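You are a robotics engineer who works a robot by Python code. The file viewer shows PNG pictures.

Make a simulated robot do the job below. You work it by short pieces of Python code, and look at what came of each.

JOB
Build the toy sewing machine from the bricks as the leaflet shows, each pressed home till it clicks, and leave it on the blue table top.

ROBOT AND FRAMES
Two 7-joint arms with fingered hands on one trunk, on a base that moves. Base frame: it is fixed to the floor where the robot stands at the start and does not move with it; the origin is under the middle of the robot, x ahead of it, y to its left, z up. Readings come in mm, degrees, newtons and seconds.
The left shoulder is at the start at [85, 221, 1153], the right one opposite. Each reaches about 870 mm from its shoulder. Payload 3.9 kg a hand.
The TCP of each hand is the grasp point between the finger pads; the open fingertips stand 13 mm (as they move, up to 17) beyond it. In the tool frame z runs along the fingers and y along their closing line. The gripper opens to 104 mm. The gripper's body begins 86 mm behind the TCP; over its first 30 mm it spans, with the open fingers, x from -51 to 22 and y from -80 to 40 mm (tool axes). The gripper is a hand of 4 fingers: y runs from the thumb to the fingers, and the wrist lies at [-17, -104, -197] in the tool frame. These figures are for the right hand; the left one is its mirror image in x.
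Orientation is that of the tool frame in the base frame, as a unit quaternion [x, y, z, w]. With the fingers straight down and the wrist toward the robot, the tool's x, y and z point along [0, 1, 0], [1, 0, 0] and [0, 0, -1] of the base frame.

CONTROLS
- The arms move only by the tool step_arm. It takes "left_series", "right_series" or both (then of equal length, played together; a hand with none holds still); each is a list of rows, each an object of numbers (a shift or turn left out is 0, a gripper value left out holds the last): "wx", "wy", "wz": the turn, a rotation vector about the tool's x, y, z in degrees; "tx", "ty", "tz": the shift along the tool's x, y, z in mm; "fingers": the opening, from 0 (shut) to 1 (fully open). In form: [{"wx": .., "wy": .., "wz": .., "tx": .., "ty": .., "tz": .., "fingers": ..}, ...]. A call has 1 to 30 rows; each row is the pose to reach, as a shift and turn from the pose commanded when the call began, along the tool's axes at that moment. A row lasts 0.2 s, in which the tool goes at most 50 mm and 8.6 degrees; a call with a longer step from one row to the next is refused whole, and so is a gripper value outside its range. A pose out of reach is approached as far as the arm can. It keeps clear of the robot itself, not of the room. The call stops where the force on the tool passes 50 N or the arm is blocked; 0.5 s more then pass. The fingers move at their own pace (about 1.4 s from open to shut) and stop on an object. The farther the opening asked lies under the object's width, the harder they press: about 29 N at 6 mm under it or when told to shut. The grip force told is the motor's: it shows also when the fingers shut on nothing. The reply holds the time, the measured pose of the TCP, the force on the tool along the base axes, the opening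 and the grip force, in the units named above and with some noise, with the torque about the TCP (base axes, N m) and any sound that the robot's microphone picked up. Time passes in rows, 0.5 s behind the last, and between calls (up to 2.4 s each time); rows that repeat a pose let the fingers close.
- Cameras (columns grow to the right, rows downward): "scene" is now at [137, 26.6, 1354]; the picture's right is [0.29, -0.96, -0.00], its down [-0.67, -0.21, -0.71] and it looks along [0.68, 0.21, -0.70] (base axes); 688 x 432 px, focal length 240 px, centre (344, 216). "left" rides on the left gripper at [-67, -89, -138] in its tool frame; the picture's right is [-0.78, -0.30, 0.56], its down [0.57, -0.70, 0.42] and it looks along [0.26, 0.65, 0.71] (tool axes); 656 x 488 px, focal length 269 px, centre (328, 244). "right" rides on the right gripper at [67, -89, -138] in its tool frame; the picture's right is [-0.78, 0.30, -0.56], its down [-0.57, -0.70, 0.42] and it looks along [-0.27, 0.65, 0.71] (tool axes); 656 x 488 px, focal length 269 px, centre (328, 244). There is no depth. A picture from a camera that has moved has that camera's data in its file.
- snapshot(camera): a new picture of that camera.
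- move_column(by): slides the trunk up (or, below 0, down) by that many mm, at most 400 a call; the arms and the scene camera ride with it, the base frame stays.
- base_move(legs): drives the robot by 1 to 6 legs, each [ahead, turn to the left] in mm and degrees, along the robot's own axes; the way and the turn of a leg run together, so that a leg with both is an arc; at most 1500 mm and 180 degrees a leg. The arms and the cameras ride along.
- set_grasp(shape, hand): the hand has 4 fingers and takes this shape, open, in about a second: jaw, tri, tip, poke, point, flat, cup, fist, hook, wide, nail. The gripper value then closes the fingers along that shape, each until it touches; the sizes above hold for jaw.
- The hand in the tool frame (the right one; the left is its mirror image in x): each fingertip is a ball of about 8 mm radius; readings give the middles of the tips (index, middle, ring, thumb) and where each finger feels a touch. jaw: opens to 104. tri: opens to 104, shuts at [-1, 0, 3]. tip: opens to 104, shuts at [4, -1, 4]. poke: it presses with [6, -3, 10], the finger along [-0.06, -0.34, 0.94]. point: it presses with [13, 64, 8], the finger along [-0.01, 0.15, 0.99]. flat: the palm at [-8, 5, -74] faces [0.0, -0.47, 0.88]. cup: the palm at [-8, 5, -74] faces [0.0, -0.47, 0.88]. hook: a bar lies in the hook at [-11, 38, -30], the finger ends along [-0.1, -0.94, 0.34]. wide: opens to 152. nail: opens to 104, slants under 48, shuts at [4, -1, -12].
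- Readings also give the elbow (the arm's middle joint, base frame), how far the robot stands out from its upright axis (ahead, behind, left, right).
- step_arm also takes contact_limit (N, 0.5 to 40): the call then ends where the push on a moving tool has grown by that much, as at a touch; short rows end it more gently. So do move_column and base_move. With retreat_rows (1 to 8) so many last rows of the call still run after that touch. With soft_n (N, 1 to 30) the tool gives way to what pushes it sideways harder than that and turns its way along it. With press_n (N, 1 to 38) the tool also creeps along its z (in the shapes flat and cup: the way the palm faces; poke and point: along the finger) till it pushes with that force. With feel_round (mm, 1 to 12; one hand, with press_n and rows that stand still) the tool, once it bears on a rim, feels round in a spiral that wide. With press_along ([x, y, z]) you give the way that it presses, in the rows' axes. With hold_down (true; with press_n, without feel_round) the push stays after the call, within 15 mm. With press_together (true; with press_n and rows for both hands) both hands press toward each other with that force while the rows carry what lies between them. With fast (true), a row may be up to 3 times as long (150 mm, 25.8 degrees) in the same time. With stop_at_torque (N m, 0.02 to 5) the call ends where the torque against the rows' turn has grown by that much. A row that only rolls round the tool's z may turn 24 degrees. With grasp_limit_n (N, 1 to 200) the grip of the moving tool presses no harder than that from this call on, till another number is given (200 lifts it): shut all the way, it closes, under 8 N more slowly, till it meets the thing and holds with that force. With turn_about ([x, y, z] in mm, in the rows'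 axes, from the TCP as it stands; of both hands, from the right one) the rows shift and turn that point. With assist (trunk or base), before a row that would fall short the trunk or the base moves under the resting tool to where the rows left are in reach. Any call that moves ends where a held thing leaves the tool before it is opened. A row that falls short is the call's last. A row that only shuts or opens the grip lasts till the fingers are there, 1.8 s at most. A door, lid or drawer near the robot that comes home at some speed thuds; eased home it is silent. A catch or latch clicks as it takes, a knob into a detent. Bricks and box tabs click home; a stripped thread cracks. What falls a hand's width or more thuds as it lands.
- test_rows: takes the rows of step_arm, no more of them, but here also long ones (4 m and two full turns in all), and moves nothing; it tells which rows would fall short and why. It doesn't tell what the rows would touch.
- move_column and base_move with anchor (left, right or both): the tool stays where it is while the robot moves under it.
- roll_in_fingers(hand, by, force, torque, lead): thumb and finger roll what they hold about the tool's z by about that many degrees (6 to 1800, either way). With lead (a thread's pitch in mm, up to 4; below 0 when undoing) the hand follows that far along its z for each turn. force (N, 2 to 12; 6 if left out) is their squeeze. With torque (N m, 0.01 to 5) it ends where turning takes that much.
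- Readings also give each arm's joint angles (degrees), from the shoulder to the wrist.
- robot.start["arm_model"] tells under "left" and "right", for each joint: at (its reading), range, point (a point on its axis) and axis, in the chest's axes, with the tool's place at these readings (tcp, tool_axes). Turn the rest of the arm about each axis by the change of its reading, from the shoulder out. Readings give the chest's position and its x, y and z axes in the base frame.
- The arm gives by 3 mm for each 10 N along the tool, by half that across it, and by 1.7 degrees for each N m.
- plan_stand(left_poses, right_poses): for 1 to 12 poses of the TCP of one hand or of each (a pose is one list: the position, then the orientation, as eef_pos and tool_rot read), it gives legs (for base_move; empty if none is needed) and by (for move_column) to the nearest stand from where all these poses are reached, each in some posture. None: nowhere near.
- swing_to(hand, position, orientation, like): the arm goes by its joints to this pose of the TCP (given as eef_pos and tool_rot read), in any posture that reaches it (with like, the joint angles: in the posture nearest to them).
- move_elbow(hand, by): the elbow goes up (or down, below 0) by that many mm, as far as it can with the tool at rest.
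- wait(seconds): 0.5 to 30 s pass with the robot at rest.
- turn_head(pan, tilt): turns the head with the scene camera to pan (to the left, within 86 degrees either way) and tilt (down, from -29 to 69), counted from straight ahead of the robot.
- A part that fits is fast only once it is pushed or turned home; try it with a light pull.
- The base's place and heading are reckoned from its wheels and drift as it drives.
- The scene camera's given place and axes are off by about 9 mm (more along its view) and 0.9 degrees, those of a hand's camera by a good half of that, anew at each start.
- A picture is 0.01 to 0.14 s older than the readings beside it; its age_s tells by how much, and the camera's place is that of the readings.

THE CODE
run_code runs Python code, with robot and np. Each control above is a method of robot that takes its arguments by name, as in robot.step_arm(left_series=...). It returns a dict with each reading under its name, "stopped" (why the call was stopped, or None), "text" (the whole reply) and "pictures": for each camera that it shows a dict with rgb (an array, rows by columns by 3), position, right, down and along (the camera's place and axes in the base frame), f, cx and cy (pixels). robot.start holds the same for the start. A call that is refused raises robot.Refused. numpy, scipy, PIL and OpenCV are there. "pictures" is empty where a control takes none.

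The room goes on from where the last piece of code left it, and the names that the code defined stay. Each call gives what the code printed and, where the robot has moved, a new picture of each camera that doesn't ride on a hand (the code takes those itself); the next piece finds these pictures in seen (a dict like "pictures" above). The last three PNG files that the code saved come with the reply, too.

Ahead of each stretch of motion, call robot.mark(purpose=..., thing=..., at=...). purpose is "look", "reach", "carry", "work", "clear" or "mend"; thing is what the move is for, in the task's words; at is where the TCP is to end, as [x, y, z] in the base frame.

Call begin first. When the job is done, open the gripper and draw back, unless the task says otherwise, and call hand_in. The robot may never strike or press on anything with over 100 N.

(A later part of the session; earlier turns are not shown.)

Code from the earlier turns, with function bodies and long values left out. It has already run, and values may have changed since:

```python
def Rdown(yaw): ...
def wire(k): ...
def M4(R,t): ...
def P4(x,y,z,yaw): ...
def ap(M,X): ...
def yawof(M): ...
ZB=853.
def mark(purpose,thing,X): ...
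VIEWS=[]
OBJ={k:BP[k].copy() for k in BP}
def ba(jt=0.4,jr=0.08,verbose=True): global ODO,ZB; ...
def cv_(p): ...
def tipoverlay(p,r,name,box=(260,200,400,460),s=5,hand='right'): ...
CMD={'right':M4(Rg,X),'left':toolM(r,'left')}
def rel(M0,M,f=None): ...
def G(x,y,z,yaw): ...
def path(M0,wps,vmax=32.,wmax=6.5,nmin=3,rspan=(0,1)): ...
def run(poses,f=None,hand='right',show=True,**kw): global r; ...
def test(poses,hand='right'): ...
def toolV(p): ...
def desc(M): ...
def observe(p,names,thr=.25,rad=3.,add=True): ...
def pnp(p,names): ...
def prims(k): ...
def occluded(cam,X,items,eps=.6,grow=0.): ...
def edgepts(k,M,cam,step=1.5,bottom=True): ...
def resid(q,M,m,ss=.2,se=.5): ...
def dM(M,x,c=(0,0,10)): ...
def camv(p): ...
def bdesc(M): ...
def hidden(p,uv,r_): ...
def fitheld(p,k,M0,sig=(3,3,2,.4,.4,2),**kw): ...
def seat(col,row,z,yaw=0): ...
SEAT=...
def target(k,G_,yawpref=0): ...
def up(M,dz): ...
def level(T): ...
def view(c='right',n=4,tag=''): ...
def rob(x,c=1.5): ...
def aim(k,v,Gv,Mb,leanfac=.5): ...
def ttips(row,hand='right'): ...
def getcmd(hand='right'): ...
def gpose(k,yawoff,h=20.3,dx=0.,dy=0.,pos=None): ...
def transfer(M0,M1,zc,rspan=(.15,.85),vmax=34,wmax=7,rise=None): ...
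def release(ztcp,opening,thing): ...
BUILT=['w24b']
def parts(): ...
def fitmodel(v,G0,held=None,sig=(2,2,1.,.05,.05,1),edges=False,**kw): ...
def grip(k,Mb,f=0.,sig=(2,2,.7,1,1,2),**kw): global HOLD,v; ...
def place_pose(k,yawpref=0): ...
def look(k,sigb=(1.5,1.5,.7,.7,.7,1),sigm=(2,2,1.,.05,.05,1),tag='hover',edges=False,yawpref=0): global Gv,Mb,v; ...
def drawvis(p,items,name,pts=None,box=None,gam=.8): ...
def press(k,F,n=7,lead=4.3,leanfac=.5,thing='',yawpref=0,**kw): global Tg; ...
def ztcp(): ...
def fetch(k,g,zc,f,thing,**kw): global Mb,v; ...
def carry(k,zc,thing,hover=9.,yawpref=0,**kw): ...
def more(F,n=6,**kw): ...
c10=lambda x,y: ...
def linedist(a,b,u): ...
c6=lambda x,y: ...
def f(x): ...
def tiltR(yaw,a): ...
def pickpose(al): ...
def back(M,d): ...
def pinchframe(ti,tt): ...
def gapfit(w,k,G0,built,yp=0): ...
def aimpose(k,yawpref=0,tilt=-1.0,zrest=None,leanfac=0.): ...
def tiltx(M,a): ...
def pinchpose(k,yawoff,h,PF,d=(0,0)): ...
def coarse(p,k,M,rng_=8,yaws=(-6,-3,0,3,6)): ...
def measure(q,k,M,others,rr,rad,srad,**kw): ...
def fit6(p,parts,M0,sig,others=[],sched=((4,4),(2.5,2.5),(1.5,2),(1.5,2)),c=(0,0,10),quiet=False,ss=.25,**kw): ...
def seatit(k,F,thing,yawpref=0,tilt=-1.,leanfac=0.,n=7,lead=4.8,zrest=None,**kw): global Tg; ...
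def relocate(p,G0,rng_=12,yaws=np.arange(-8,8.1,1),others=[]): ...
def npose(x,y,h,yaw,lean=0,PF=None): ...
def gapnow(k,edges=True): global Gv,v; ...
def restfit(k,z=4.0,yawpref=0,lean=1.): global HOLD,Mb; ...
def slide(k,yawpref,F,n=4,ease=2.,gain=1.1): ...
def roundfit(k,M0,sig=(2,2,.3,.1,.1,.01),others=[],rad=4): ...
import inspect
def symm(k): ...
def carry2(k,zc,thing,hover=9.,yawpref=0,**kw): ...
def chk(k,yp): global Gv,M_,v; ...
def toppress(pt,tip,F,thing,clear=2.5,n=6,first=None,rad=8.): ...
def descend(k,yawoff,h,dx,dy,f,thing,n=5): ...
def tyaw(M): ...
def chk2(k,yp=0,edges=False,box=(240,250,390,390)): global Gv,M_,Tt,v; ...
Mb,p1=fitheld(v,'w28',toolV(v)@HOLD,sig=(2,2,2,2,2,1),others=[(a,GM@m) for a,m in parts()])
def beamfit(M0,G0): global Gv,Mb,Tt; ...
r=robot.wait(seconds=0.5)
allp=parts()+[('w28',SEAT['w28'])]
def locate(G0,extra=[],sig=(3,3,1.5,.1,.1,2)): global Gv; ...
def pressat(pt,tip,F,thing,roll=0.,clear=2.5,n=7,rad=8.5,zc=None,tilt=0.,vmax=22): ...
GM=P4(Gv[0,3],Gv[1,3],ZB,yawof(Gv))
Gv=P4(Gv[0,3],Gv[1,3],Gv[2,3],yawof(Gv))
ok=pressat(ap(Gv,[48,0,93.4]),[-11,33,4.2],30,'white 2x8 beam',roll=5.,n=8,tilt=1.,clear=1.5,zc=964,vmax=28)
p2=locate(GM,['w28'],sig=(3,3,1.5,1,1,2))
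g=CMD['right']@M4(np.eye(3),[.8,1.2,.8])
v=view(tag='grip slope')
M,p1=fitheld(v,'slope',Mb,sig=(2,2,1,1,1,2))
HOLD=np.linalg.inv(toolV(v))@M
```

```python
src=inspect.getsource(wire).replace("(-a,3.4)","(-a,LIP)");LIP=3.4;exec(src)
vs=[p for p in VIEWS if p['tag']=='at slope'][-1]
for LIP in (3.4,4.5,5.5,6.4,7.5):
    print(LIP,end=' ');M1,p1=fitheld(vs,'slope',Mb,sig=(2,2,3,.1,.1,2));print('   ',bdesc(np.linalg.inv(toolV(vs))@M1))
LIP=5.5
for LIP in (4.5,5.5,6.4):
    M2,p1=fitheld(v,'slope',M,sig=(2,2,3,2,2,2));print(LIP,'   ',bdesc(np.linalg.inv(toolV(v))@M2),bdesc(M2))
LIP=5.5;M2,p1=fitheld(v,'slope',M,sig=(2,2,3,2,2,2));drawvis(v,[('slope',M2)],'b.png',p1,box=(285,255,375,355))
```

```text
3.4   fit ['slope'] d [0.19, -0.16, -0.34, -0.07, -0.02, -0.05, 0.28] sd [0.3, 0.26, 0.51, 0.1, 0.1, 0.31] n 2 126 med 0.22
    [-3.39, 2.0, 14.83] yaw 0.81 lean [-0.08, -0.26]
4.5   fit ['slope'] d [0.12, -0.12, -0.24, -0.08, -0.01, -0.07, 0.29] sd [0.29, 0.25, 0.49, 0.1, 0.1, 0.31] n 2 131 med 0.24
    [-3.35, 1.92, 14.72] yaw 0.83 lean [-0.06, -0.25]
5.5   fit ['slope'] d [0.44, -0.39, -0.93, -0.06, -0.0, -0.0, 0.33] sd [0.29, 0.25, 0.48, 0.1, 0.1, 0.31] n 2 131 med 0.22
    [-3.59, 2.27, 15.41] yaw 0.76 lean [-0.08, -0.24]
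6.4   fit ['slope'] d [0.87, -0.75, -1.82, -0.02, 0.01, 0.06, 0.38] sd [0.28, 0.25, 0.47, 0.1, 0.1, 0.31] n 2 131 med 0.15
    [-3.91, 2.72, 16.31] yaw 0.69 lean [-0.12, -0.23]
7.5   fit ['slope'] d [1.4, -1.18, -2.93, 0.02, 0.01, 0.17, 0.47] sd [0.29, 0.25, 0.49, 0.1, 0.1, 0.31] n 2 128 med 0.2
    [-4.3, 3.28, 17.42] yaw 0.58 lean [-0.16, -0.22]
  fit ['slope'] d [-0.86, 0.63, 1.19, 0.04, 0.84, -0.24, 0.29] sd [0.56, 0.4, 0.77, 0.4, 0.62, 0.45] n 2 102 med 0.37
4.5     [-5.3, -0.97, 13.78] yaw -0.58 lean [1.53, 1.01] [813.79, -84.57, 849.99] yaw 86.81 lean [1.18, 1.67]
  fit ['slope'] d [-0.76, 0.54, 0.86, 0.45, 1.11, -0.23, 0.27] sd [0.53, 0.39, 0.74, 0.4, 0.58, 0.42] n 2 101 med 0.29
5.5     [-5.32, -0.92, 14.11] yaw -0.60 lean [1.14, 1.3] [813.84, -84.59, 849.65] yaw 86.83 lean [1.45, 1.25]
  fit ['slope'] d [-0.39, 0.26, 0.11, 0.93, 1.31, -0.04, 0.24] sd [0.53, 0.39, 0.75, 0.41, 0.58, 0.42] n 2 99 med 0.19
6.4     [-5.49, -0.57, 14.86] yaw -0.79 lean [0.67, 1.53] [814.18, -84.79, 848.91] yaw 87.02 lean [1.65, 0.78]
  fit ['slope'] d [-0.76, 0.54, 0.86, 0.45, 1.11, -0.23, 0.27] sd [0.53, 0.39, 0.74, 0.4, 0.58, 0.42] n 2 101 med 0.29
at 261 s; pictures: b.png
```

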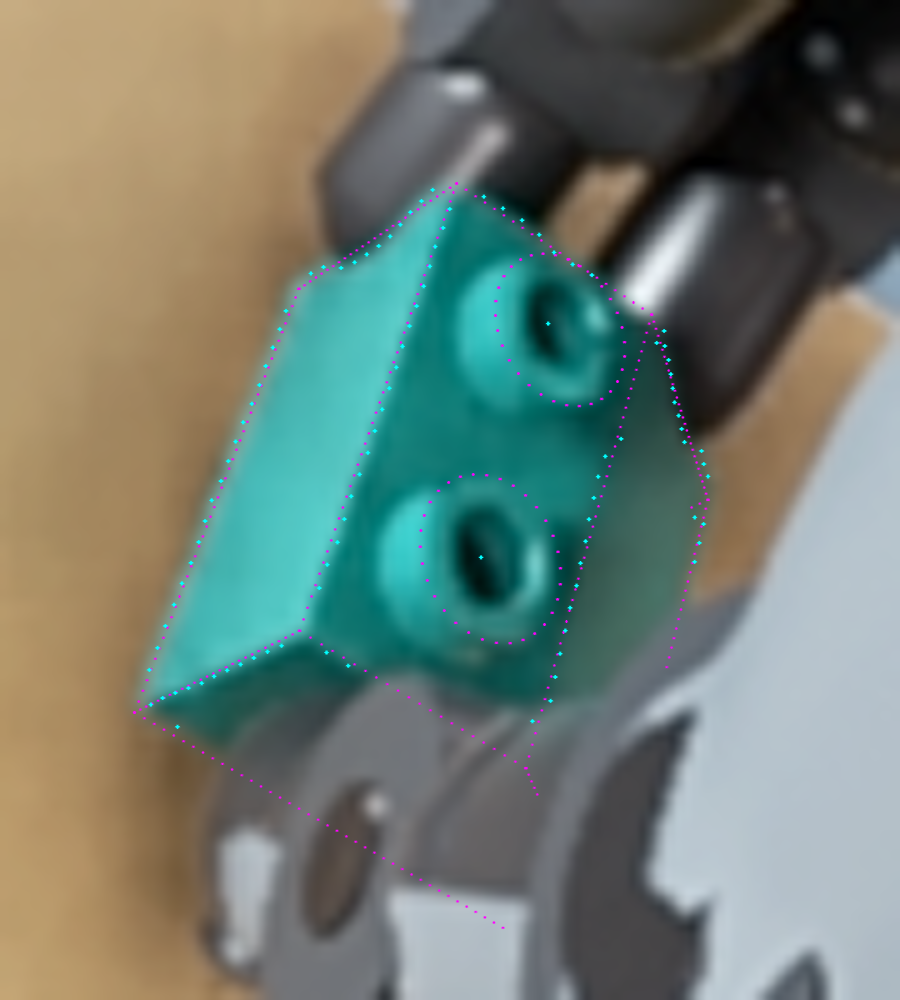

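```python
LIP=6.4;M2,p1=fitheld(v,'slope',M,sig=(2,2,3,1,1,2));HOLD=np.linalg.inv(toolV(v))@M2
def setz(H,z):
    cam_t=ap(np.linalg.inv(toolV(v)),cv_(v)['position']);d=H[:3,3]-cam_t;H=H.copy();H[:3,3]+=d*(z-H[2,3])/d[2];return H
HOLD=setz(HOLD,14.5);print(bdesc(HOLD))
carry('slope',970,'teal slope',hover=7.5,yawpref=0,rise=70,vmax=30)
```

```text
fit ['slope'] d [-0.18, 0.12, -0.14, 0.8, 0.99, 0.08, 0.25] sd [0.51, 0.38, 0.73, 0.38, 0.52, 0.41] n 2 99 med 0.22
[-5.33, -0.63, 14.5] yaw -0.90 lean [0.79, 1.2]
hover [696.25, -169.86, 959.0] yaw -8.54 tilt [0.0, 0.0]
12 every row is in reach [[815, -80, 872], [815, -80, 889], [815, -80, 909], [815, -80, 930], [806, -86, 955], [787, -101, 970], [767, -116, 970], [745, -133, 970], [725, -148, 970], [706, -163, 969], [696, -170, 966], [696, -170, 959]]
t 263.7 stop None | tcp [ 696.6 -170.5  959.7] yaw -8.5 z [-0.2  0. ] F [-0.9  0.5 -0.5] M [-0.02, 0.01, 0.0] open 20.9 gf 28.9 q [  30.   28.  -25.  123.   15. -107.   49.]
   tips [[8.3, 19.4, 4.0], [-10.8, 18.9, 3.2], [-29.3, -3.5, -64.1], [1.0, -21.9, 3.2]]
   > right_touch: [[9.0, 14.9, 3.7], [-11.0, 13.7, 5.0], -, [1.4, -16.0, 3.1]]
   > right joints allow a turn about the tool's z of: [20.0, -240.0]
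[696.45, -170.07, 959.03] yaw -8.51 tilt [-0.0, -0.1] | [696.25, -169.86, 959.0] yaw -8.54 tilt [0.0, -0.0]
  fit ['slope'] d [-0.24, 0.57, -0.08, 0.0, 0.46, -1.64, 0.25] sd [0.34, 0.3, 0.5, 0.35, 0.45, 0.36] n 2 96 med 0.2
  fit ['green', 'w24b', 'w24a'] d [0.0, 0.0, 0.0, 0.0, 0.0, 0.0, 0.3] sd [2.0, 2.0, 1.0, 0.05, 0.05, 1.0] n 0 0 med 0.0
model [701.54, -127.31, 847.32] yaw 82.36 lean [0.0, 0.0]
brick in seat frame [0.12, 0.46, 7.55] yaw -1.59 lean [0.88, -1.68]
at 264 s; pictures: scene, a.png
```

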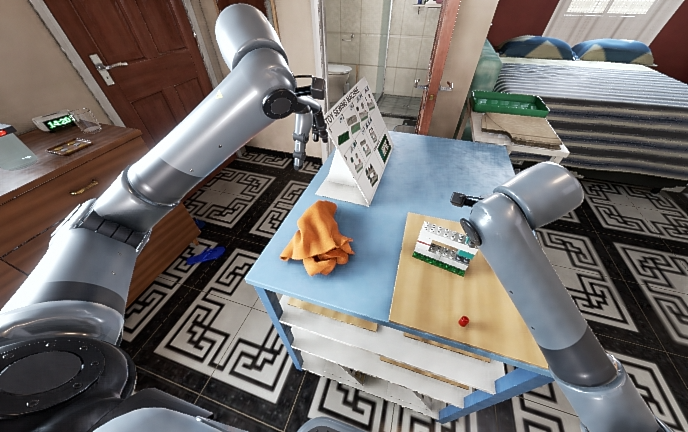

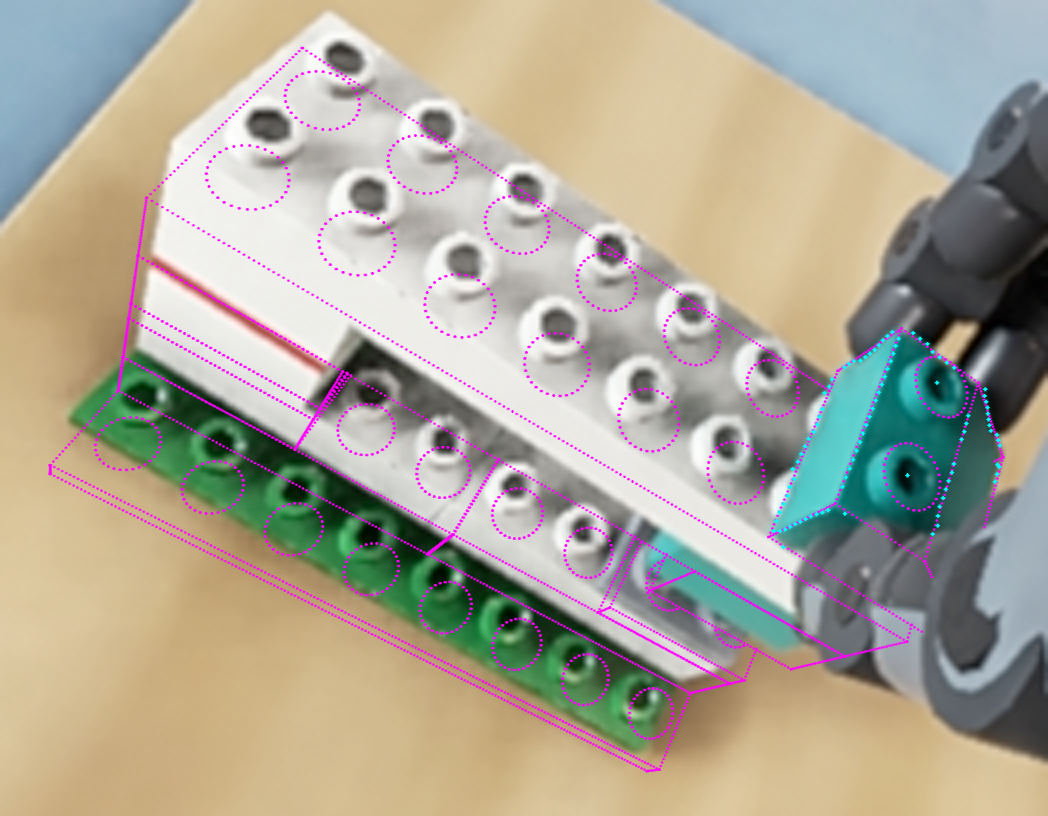

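```python
Gv,_=relocate(v,GM,rng_=12,others=[('slope',Mb)])
Gv,p2=fit6(v,parts(),Gv,(2,2,2,.1,.1,1),others=[('slope',Mb)],c=(-48,0,90),useedges=False,sched=((2.5,2.5),(2,2.2),(1.5,2)));print(bdesc(Gv))
GM=P4(Gv[0,3],Gv[1,3],ZB,yawof(Gv))
Mb,p1=fitheld(v,'slope',Mb,sig=(2,2,3,1,1,2));print('in tool',bdesc(np.linalg.inv(toolV(v))@Mb))
Tt=target('slope',Gv,0);print(bdesc(np.linalg.inv(Tt)@Mb),np.round(Mb[:3,3]-Tt[:3,3],2))
drawvis(v,[('slope',Mb)]+[(a,Gv@m) for a,m in parts()],'a.png',np.vstack([p1,p2]))
```

```text
coarse [18.6  2.5 -4.5 -3. ] 24
  fit ['green', 'w24b', 'w24a'] d [0.35, 0.06, -0.33, 0.0, 0.06, -0.27, 0.3] sd [0.08, 0.06, 0.18, 0.04, 0.04, 0.08] n 24 0 med 0.35
  fit ['green', 'w24b', 'w24a'] d [0.13, -0.02, -0.18, 0.01, 0.09, 0.01, 0.3] sd [0.13, 0.05, 0.2, 0.05, 0.06, 0.08] n 24 0 med 0.31
[706.66, -125.38, 846.8] yaw 79.10 lean [0.15, -0.01]
  fit ['slope'] d [-0.38, 0.23, 0.39, 0.03, 0.54, -0.46, 0.28] sd [0.48, 0.43, 0.73, 0.37, 0.53, 0.39] n 2 99 med 0.23
in tool [-4.64, -1.54, 14.18] yaw 1.18 lean [0.85, 2.22]
[-2.57, 3.17, 8.43] yaw 1.21 lean [1.01, -2.02] [-3.6 -1.9  8.4]
at 264 s; pictures: a.png
```

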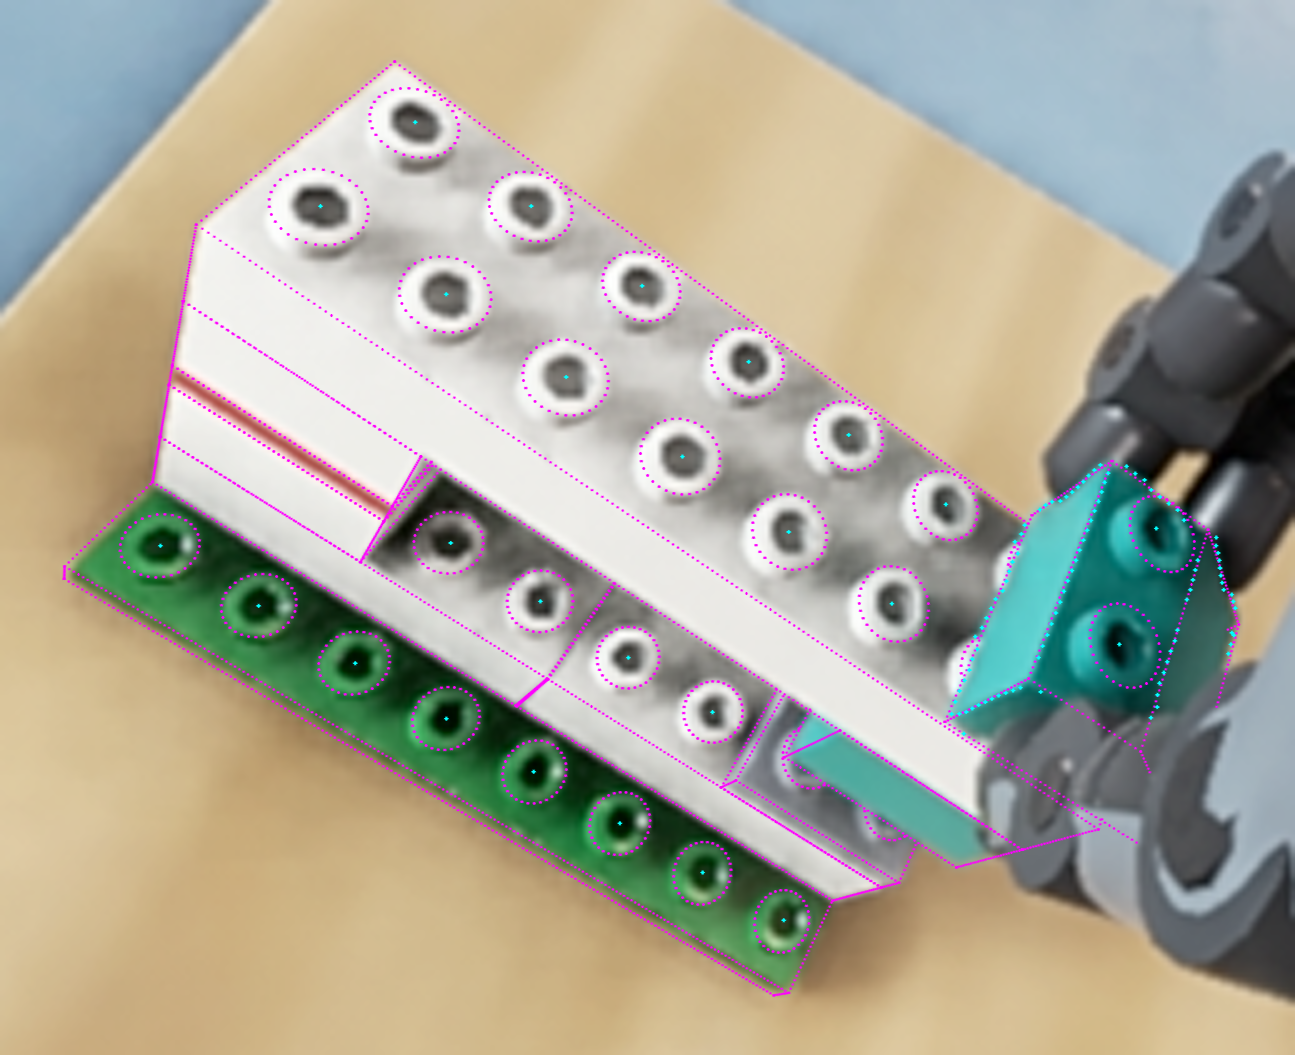

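```python
Mb=toolV(v)@setz(np.linalg.inv(toolV(v))@Mb,14.3);Mb[0,3]+=.15
Tg=aimpose('slope',0,tilt=0.2);print(desc(Tg));mark('work','teal slope',Tg[:3,3])
run([up(Tg,7.5),up(Tg,5.)],show=False)
look('slope',sigb=(1.5,1.5,.3,1,1,2))
Tt=target('slope',Gv,0);print(np.round(Mb[:3,3]-Tt[:3,3],2))
```

```text
[699.67, -167.9, 950.69] yaw -9.74 tilt [0.2, -0.0]
[699.76, -167.44, 954.49] yaw -9.81 tilt [0.36, 0.06] | [699.67, -167.9, 955.69] yaw -9.74 tilt [0.2, -0.0]
  fit ['slope'] d [-0.49, 1.08, -0.01, 0.39, 0.63, -3.0, 0.24] sd [0.23, 0.18, 0.28, 0.41, 0.49, 0.36] n 2 94 med 0.24
  fit ['green', 'w24b', 'w24a'] d [-0.72, 0.1, -1.03, 0.02, 0.09, -0.05, 0.3] sd [0.08, 0.06, 0.18, 0.04, 0.04, 0.08] n 24 0 med 0.53
model [705.93, -125.28, 846.29] yaw 79.05 lean [0.09, -0.02]
brick in seat frame [1.14, -0.55, 4.08] yaw -0.96 lean [0.36, -1.47]
[0.8 1.  4.1]
at 265 s; pictures: scene, a.png
```

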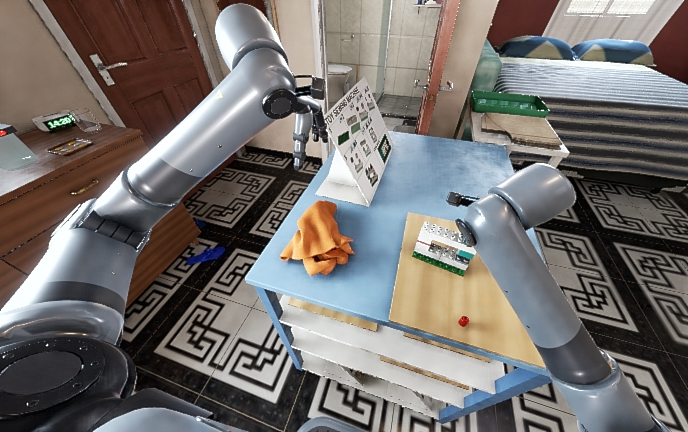

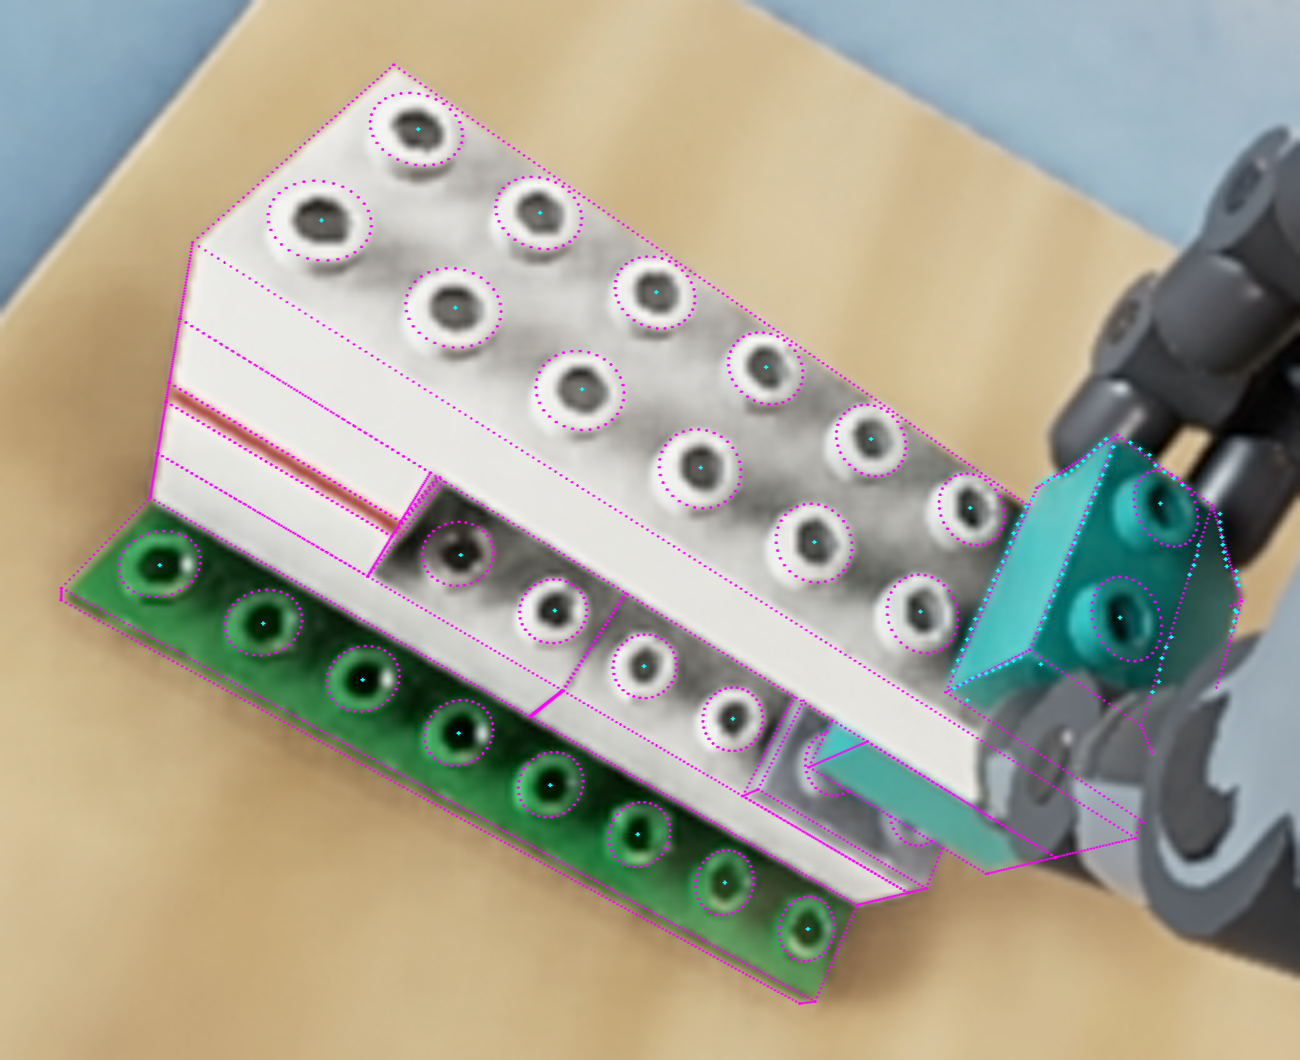

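```python
print(r['right_fingertips'],r.get('right_touch'),r['right_wrist_force'])
Gv,p2=fit6(v,parts(),Gv,(2,2,2,.2,.2,1),others=[('slope',Mb)],c=(-48,0,90),useedges=False,sched=((2,2.2),(1.5,2)));Tt=target('slope',Gv,0)
d=Tt[:3,3]-Mb[:3,3];dy=yawof(Tt)-yawof(Mb);print(np.round(d,2),dy)
pc=ap(np.linalg.inv(toolV(v)),Mb[:3,3]);g=dM(CMD['right'],np.r_[d[0],d[1],0.2,0,0.3,dy],pc)
run([g],show=False);ok=more(20,8,press_along=(g[:3,:3].T@[0,0,-1.]).round(4).tolist());print(ok)
chk2('slope',box=(240,240,390,390))
```

```text
[[8.3, 19.4, 4.0], [-10.8, 18.9, 3.2], [-29.3, -3.5, -64.1], [1.0, -21.9, 3.2]] [[8.8, 14.9, 4.1], [-10.6, 14.4, 4.0], None, [0.7, -16.4, 2.6]] [0.5, -0.3, -0.2]
  fit ['green', 'w24b', 'w24a'] d [0.32, -0.06, -0.39, 0.03, 0.23, 0.05, 0.3] sd [0.13, 0.05, 0.2, 0.06, 0.07, 0.08] n 24 0 med 0.28
[-0.4 -1.1 -4.5] 1.0155923194630958
t 266.9 stop None | tcp [ 699.9 -168.6  951.1] yaw -8.91 z [0.7 0.2] F [-2.4 -2.8 21.6] M [0.07, 0.08, -0.03] open 21.2 gf 29.5 q [  29.   28.  -26.  122.   14. -105.   50.]
   tips [[8.3, 19.4, 4.0], [-10.8, 18.9, 3.2], [-29.3, -3.5, -64.1], [0.5, -22.2, 3.1]]
   > right_touch: [[9.0, 14.6, 3.9], [-11.1, 13.1, 3.6], -, [-0.9, -16.8, 2.8]]
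   > right joints allow a turn about the tool's z of: [20.0, -240.0]
   > heard: click
cmd [699.83, -168.83, 938.7] yaw -8.72 tilt [-0.11, 0.04]
True
[699.45, -169.43, 950.57] yaw -9.00 tilt [0.66, 0.02]
  fit ['green', 'w24b', 'w24a'] d [1.12, -0.82, 0.3, 0.0, 0.04, 0.32, 0.3] sd [0.11, 0.04, 0.17, 0.04, 0.04, 0.07] n 24 0 med 0.32
model [706.65, -126.05, 847.61] yaw 79.42 lean [0.04, -0.0]
  fit ['slope'] d [-0.59, -0.63, -1.62, -0.02, 1.61, -0.25, 0.29] sd [0.62, 0.47, 0.79, 0.43, 0.62, 0.4] n 2 102 med 0.21
in seat [-0.73, 0.47, -0.12] yaw -0.25 lean [0.31, -1.58] world off [-0.6 -0.6 -0.1] in tool [-4.76, -1.57, 13.44] yaw 1.82 lean [0.4, 2.28]
at 267 s; pictures: scene, a.png
```

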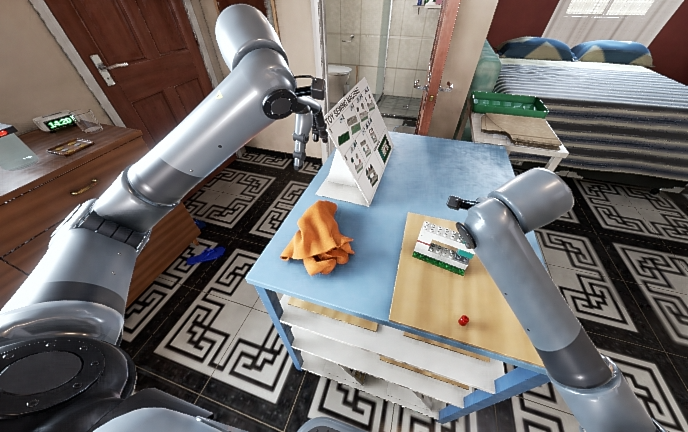

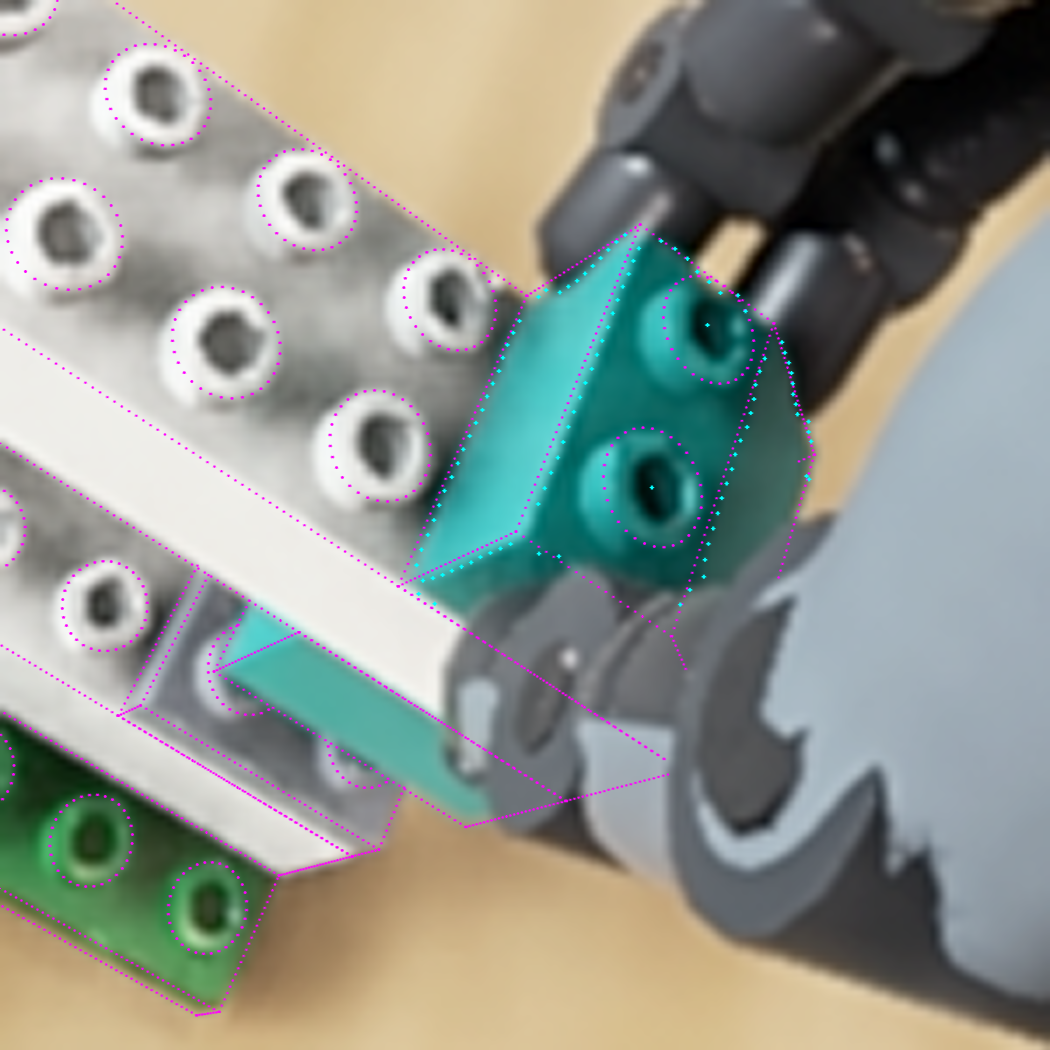

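```python
BUILT.append('slope');GM=P4(Gv[0,3],Gv[1,3],ZB,yawof(Gv))
def tst(ps):
    t=robot.test_rows(right_series=[rel(CMD['right'],M) for M in ps])['text'];return t.split('\n')[0][:230]
c0=up(CMD['right'],35)
for k in ('spool','black'):
    for y in (-12,0,15,30,45,60,78):
        g=G(OBJ[k][0],OBJ[k][1],ZB+19,y);print(k,y,tst([c0,up(g,90),up(g,40),g]))
for k in ('spool','black'):
    p=(GM@SEAT[k])[:3,3]
    for y in (-10,0,15,30):
        g=G(p[0],p[1],p[2]+19,y);print('seat',k,y,tst([c0,up(g,15),g,up(g,-12)]))
```

```text
spool -12 right hand would fall short: row 2 (row 2: the arm would meet the robot's body; short by 13.0 mm and 0.0 degrees; another posture of the arm reaches the last pose; with assist the robot looks for a place from which the rows are in
spool 0 right hand would fall short: row 2, 3 (row 2: the arm would meet the robot's body; short by 11.0 mm and 1.0 degrees; another posture of the arm reaches the last pose; with assist the robot looks for a place from which the rows are
spool 15 right hand would fall short: row 2, 3, 4 (row 2: the arm would meet the robot's body; short by 26.0 mm and 4.0 degrees; another posture of the arm reaches the last pose; with assist the robot looks for a place from which the rows 
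spool 30 right hand would fall short: row 2, 3, 4 (row 2: joint 4, 6 at its end (1 is at the shoulder); short by 32.0 mm and 8.0 degrees; another posture of the arm reaches the last pose; with assist the robot looks for a place from which 
spool 45 right hand would fall short: row 2, 3 (row 2: joint 4, 6 at its end (1 is at the shoulder); short by 32.0 mm and 11.0 degrees; another posture of the arm reaches the last pose; with assist the robot looks for a place from which th
spool 60 right hand would fall short: row 2 (row 2: joint 4, 6 at its end (1 is at the shoulder); short by 20.0 mm and 8.0 degrees; another posture of the arm reaches the last pose; with assist the robot looks for a place from which the ro
spool 78 every row is in reach
black -12 every row is in reach
black 0 every row is in reach
black 15 every row is in reach
black 30 every row is in reach
black 45 every row is in reach
black 60 every row is in reach
black 78 every row is in reach
seat spool -10 every row is in reach
seat spool 0 every row is in reach
seat spool 15 every row is in reach
seat spool 30 every row is in reach
seat black -10 every row is in reach
seat black 0 every row is in reach
seat black 15 every row is in reach
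seat black 30 every row is in reach
at 267 s; pictures: scene
```

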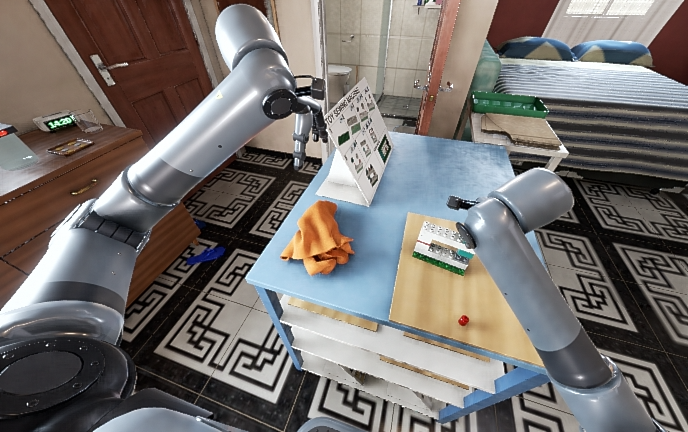

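```python
c=CMD['right'];rel0=up(c,12.)
for y in (-14,-9,0):
    g=G(545.3-1.5,-176+2,ZB+19.8,y);p0=rel0[:3,3]
    ps=path(rel0,[np.r_[p0[:2],972],np.r_[p0[0]-25,p0[1],980],np.r_[625,-172,962],np.r_[562,-174,912],np.r_[g[:2,3],888],g],vmax=32,rspan=(.2,.8))
    print(y,len(ps),tst([rel0]+ps));
print([p[:3,3].round().astype(int).tolist() for p in ps])
print(robot.test_rows(right_series=[rel(CMD['right'],M) for M in [rel0]+ps])['text'])
```

```text
-14 10 every row is in reach
-9 10 every row is in reach
0 10 every row is in reach
[[700, -169, 964], [696, -169, 976], [668, -169, 979], [640, -171, 969], [612, -173, 955], [586, -174, 935], [565, -174, 915], [546, -174, 896], [544, -174, 878], [544, -174, 867]]
every row is in reach
right fingertips at the last pose, as now bent (base frame): [[587.0, 7.0, 863.0], [592.0, -12.0, 863.0], [576.0, -36.0, 931.0], [550.0, -13.0, 864.0]]
at 267 s; pictures: scene
```

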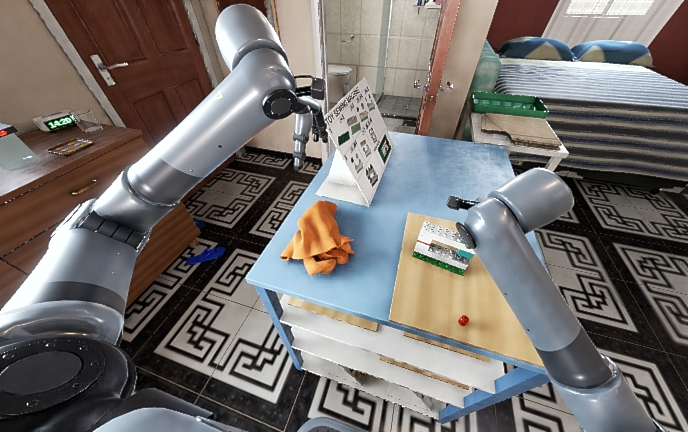

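```python
c=CMD['right'];b=up(c,12.);mark('clear','teal slope',b[:3,3]);run([up(c,6.5),b,b],[0,0,.42],show=False)
g=G(545.3-1.5,-176+2,ZB+19.8,-9);p0=b[:3,3];ga=up(g,0)
ps=path(b,[np.r_[p0[:2],976],np.r_[p0[0]-25,p0[1],984],np.r_[635,-172,975],np.r_[562,-174,915],np.r_[g[:2,3],890],ga],vmax=30,rspan=(.2,.8))
print([p[:3,3].round().astype(int).tolist() for p in ps]);t=tst(ps);print(t)
if 'every' in t:
    mark('reach','red spool brick',g[:3,3]);run(ps,[.42]*4+[.33]*(len(ps)-4))
    v=view(n=6,tag='at spool');print(desc(toolV(v)))
    Mb,p1=roundfit('spool',P4(545.3,-176,ZB,0),sig=(3,3,.5,.1,.1,.01),rad=5);print(bdesc(Mb),'in tool',bdesc(np.linalg.inv(toolV(v))@Mb))
    drawvis(v,[('spool',Mb)],'a.png',p1,box=(270,235,390,375))
```

```text
[[700, -169, 962], [700, -169, 975], [684, -169, 983], [660, -170, 982], [635, -172, 975], [611, -173, 962], [590, -174, 944], [571, -174, 925], [554, -174, 907], [544, -174, 890], [544, -174, 876], [544, -174, 867]]
every row is in reach
t 271.5 stop None | tcp [ 540.8 -173.5  867.5] yaw -8.75 z [-0.2 -0. ] F [ 1.  -0.  -0.6] M [-0.0, -0.01, 0.0] open 33.3 gf 0.0 q [-11.  11. -34. 142. -21. -98.  33.]
   tips [[9.6, 24.6, 4.6], [-11.3, 24.2, 3.8], [-30.1, -7.1, -54.2], [0.1, -25.1, 2.3]]
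   > right joints allow a turn about the tool's z of: [40.0, -20.0]
[540.79, -172.51, 867.28] yaw -8.82 tilt [-0.22, -0.27]
  fit ['spool'] d [-0.07, 0.41, -0.4, -0.01, 0.01, 0.0, 0.63] sd [0.26, 0.29, 0.46, 0.1, 0.1, 0.01] n 1 67 med 0.26
[545.23, -175.59, 846.92] yaw -0.00 lean [0.01, 0.01] in tool [-2.26, 4.92, 20.36] yaw 81.18 lean [-0.29, -0.17]
at 272 s; pictures: scene, a.png
```

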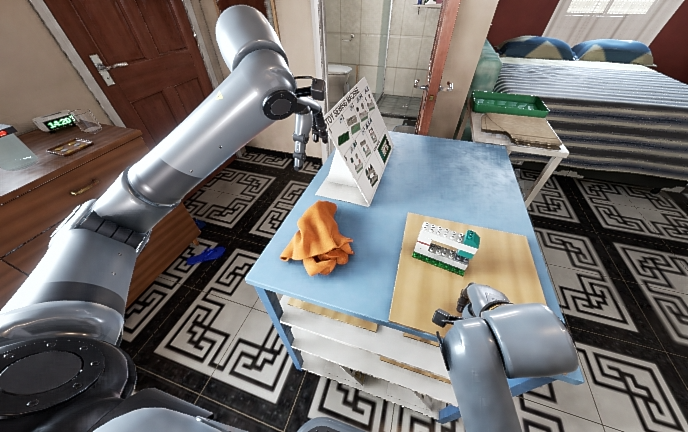

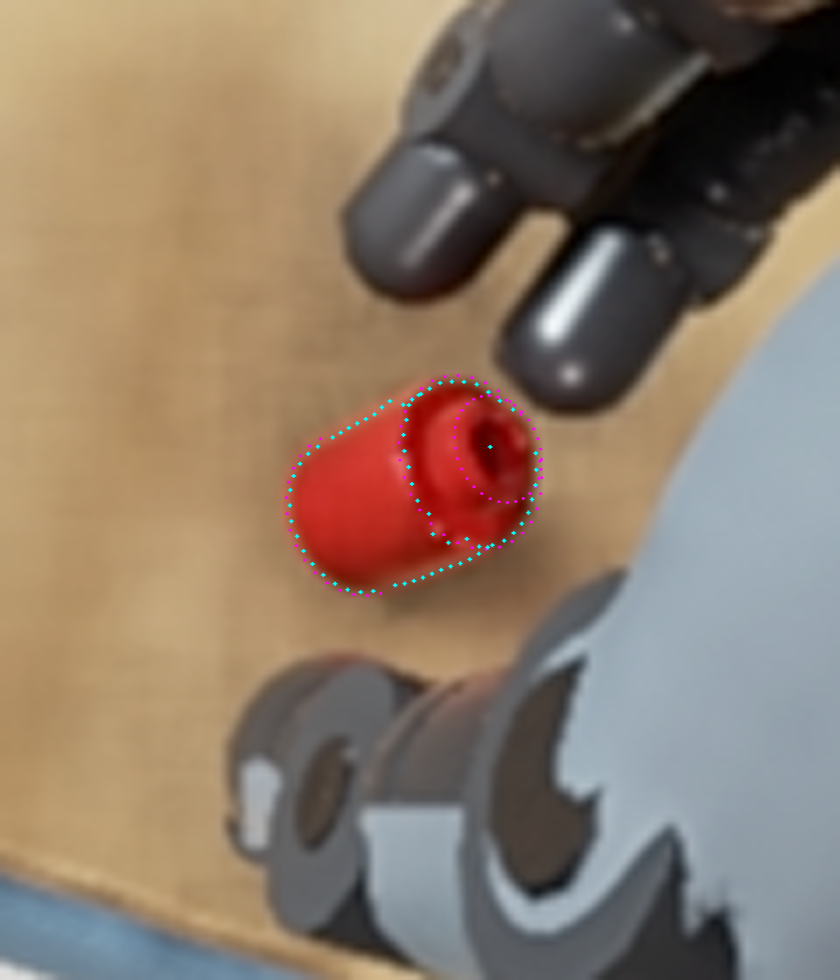

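```python
print(desc(getcmd()),desc(CMD['right']))
g=CMD['right']@M4(np.eye(3),[-.8,3.0,0.2]);run([g,g],[.33,0.],grasp_limit_n=16)
v=view(n=6,tag='grip spool')
M,p1=fitheld(v,'spool',Mb,sig=(3,3,.4,3,3,.01),sched=((5,5),(2.5,2.5),(1.5,2),(1.5,2)),c=(0,0,10),ss=.5);print(bdesc(M))
HOLD=np.linalg.inv(toolV(v))@M;print('in tool',bdesc(HOLD))
drawvis(v,[('spool',M)],'a.png',p1,box=(285,250,375,360))
```

```text
[543.72, -174.23, 867.45] yaw -9.01 tilt [0.02, -0.0] [543.8, -174.0, 867.12] yaw -9.00 tilt [0.0, -0.0]
t 273.2 stop None | tcp [ 544.9 -175.5  868.2] yaw -8.75 z [-0.2  0.1] F [-0.1 -0.1 -0.1] M [0.01, -0.0, 0.01] open 7.5 gf 11.4 q [-10.  11. -33. 142. -20. -98.  33.]
   tips [[6.2, 6.8, 4.0], [-11.2, 9.2, 2.9], [-30.3, -7.0, -55.9], [-0.9, -14.9, 1.5]]
   > right_touch: [[2.1, 2.7, 3.4], [-6.8, 5.3, 4.1], -, [-0.9, -9.3, 3.1]]
   > right joints allow a turn about the tool's z of: [40.0, -270.0]
  fit ['spool'] d [-1.81, -3.23, -0.09, -2.03, 1.65, -0.0, 0.19] sd [0.3, 0.28, 0.39, 1.08, 1.49, 0.01] n 1 35 med 0.55
[543.13, -179.17, 846.84] yaw -0.03 lean [1.66, 2.04]
in tool [-3.79, -1.17, 20.56] yaw 81.25 lean [2.13, 1.21]
at 273 s; pictures: scene, a.png
```

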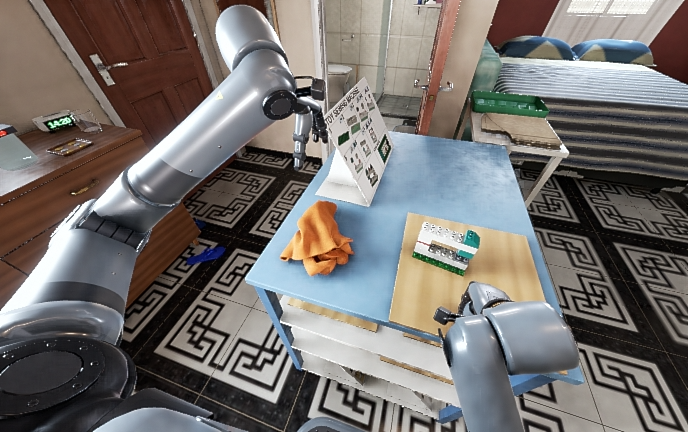

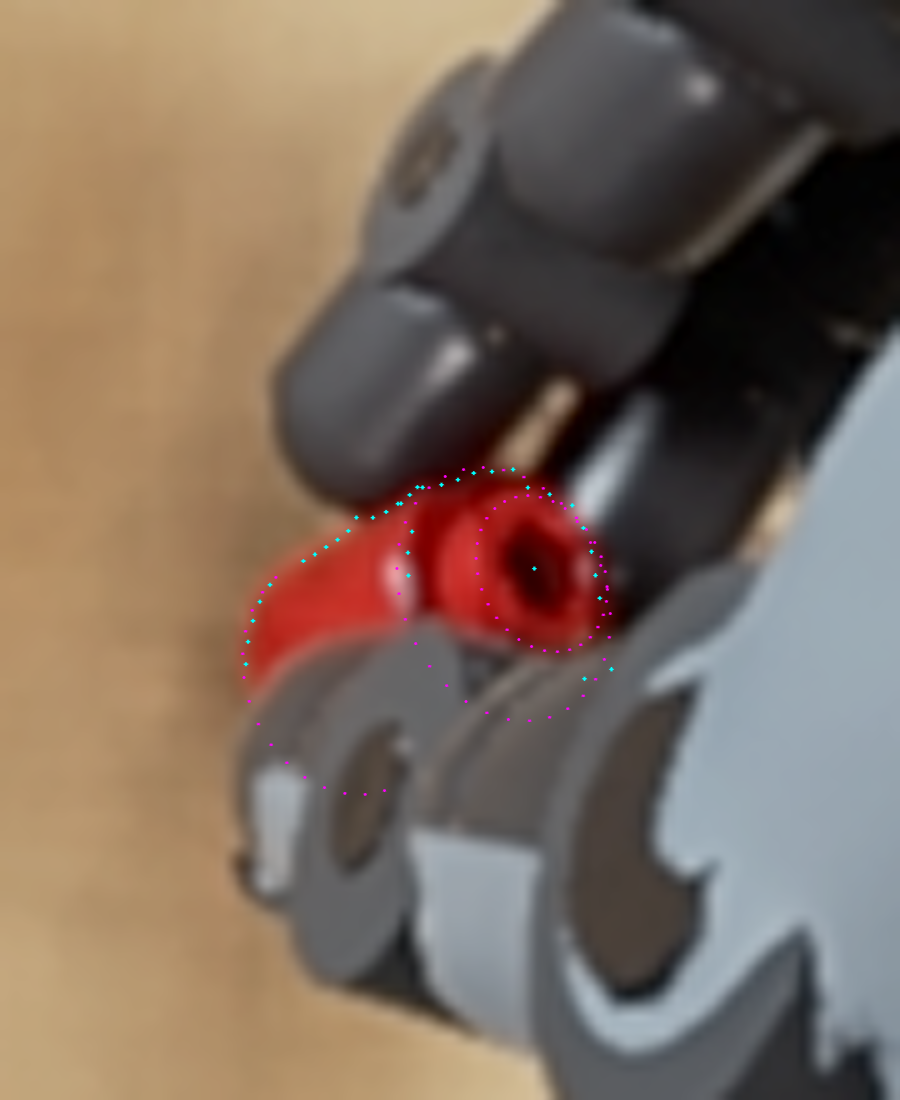

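```python
M,p1=fitheld(v,'spool',P4(543.6,-178.8,847.2,0),sig=(2,2,.2,.8,.8,.01),sched=((2.5,2.5),(1.5,2),(1.5,2)),c=(0,0,10),ss=.5);print(bdesc(M))
HOLD=np.linalg.inv(toolV(v))@M;print('in tool',bdesc(HOLD))
Tg=place_pose('spool',-8.);hv=up(Tg,7.5);print(desc(hv))
p0=CMD['right'][:3,3];p1_=hv[:3,3]
ps=path(CMD['right'],[np.r_[p0[:2],886],np.r_[565,-169,918],np.r_[635,-146,968],np.r_[690,-127,975],np.r_[p1_[:2]-[2,.6],p1_[2]+5],hv],vmax=30,rspan=(.2,.8))
print([p[:3,3].round().astype(int).tolist() for p in ps]);t=tst(ps);print(t)
if 'every' in t:
    mark('carry','red spool brick',Tg[:3,3]);run(ps)
    v=view(n=6,tag='hover spool');print(desc(toolV(v)))
    Mb,p1=fitheld(v,'spool',toolV(v)@HOLD,sig=(1.5,1.5,.3,1.5,1.5,.01),sched=((3,3),(2.5,2.5),(1.5,2),(1.5,2)),c=(0,0,15),ss=.5);print('in tool',bdesc(np.linalg.inv(toolV(v))@Mb))
    Gv,_=relocate(v,GM,rng_=6,yaws=np.arange(-4,4.1,1),others=[('spool',Mb)])
    Gv,p2=fit6(v,parts(),Gv,(2,2,2,.2,.2,1),others=[('spool',Mb)],c=(8,0,90),useedges=False,sched=((2.5,2.5),(2,2.2),(1.5,2)));print(bdesc(Gv))
    Tt=target('spool',Gv,-8);print('off',np.round(Mb[:3,3]-Tt[:3,3],2),bdesc(Mb))
    drawvis(v,[('spool',Mb)]+[(a,Gv@m) for a,m in parts()],'a.png',np.vstack([p1,p2]),box=(200,220,400,400))
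```

```text
fit ['spool'] d [-0.19, 0.03, -0.03, -0.66, 0.54, 0.0, 0.21] sd [0.21, 0.19, 0.2, 0.62, 0.72, 0.01] n 1 37 med 0.39
[543.31, -178.89, 847.18] yaw -0.00 lean [0.54, 0.66]
in tool [-3.49, -1.03, 20.22] yaw 81.23 lean [0.6, 0.32]
[717.34, -116.53, 964.68] yaw -7.85 tilt [0.0, 0.0]
[[547, -175, 876], [547, -175, 890], [556, -172, 907], [571, -167, 925], [589, -161, 943], [612, -154, 959], [635, -146, 968], [659, -138, 972], [681, -130, 975], [700, -123, 974], [714, -118, 971], [717, -117, 965]]
every row is in reach
t 276.1 stop None | tcp [ 718.7 -115.9  965.7] yaw -7.77 z [ 0.1 -0.1] F [-0.6 -0.5 -0.1] M [0.05, -0.01, -0.02] open 5.8 gf 11.4 q [  34.   13.  -26.  113.    3. -108.   43.]
   tips [[7.7, 5.5, 4.3], [-11.4, 10.4, 3.9], [-30.2, -4.4, -64.0], [0.0, -13.9, 2.1]]
   > right_touch: [[4.6, 4.3, 4.0], [-8.4, 5.7, 3.8], -, [-0.8, -8.7, 1.2]]
   > right joints allow a turn about the tool's z of: [30.0, -230.0]
[718.97, -116.25, 964.63] yaw -7.80 tilt [0.03, -0.21]
  fit ['spool'] d [0.12, -0.99, 0.03, 2.08, -1.25, 0.0, 0.03] sd [0.31, 0.26, 0.29, 1.0, 1.24, 0.01] n 0 32 med 0.86
in tool [-3.87, -0.53, 20.18] yaw 81.24 lean [-1.64, -0.64]
coarse [13.2  2.  -1.   1. ] 18
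  fit ['green', 'w24b', 'w24a'] d [0.2, -0.69, -1.0, -0.02, -0.02, -0.41, 0.3] sd [0.08, 0.12, 0.28, 0.04, 0.04, 0.09] n 18 0 med 0.37
  fit ['green', 'w24b', 'w24a'] d [0.02, -0.03, -0.15, -0.06, -0.02, -0.06, 0.3] sd [0.15, 0.13, 0.36, 0.07, 0.09, 0.09] n 18 0 med 0.23
[708.26, -125.08, 846.18] yaw 79.95 lean [-0.04, 0.08]
off [ 0.5 -1.6  8.7] [717.94, -120.09, 944.46] yaw 0.96 lean [-0.88, -1.32]
at 276 s; pictures: scene, a.png
```

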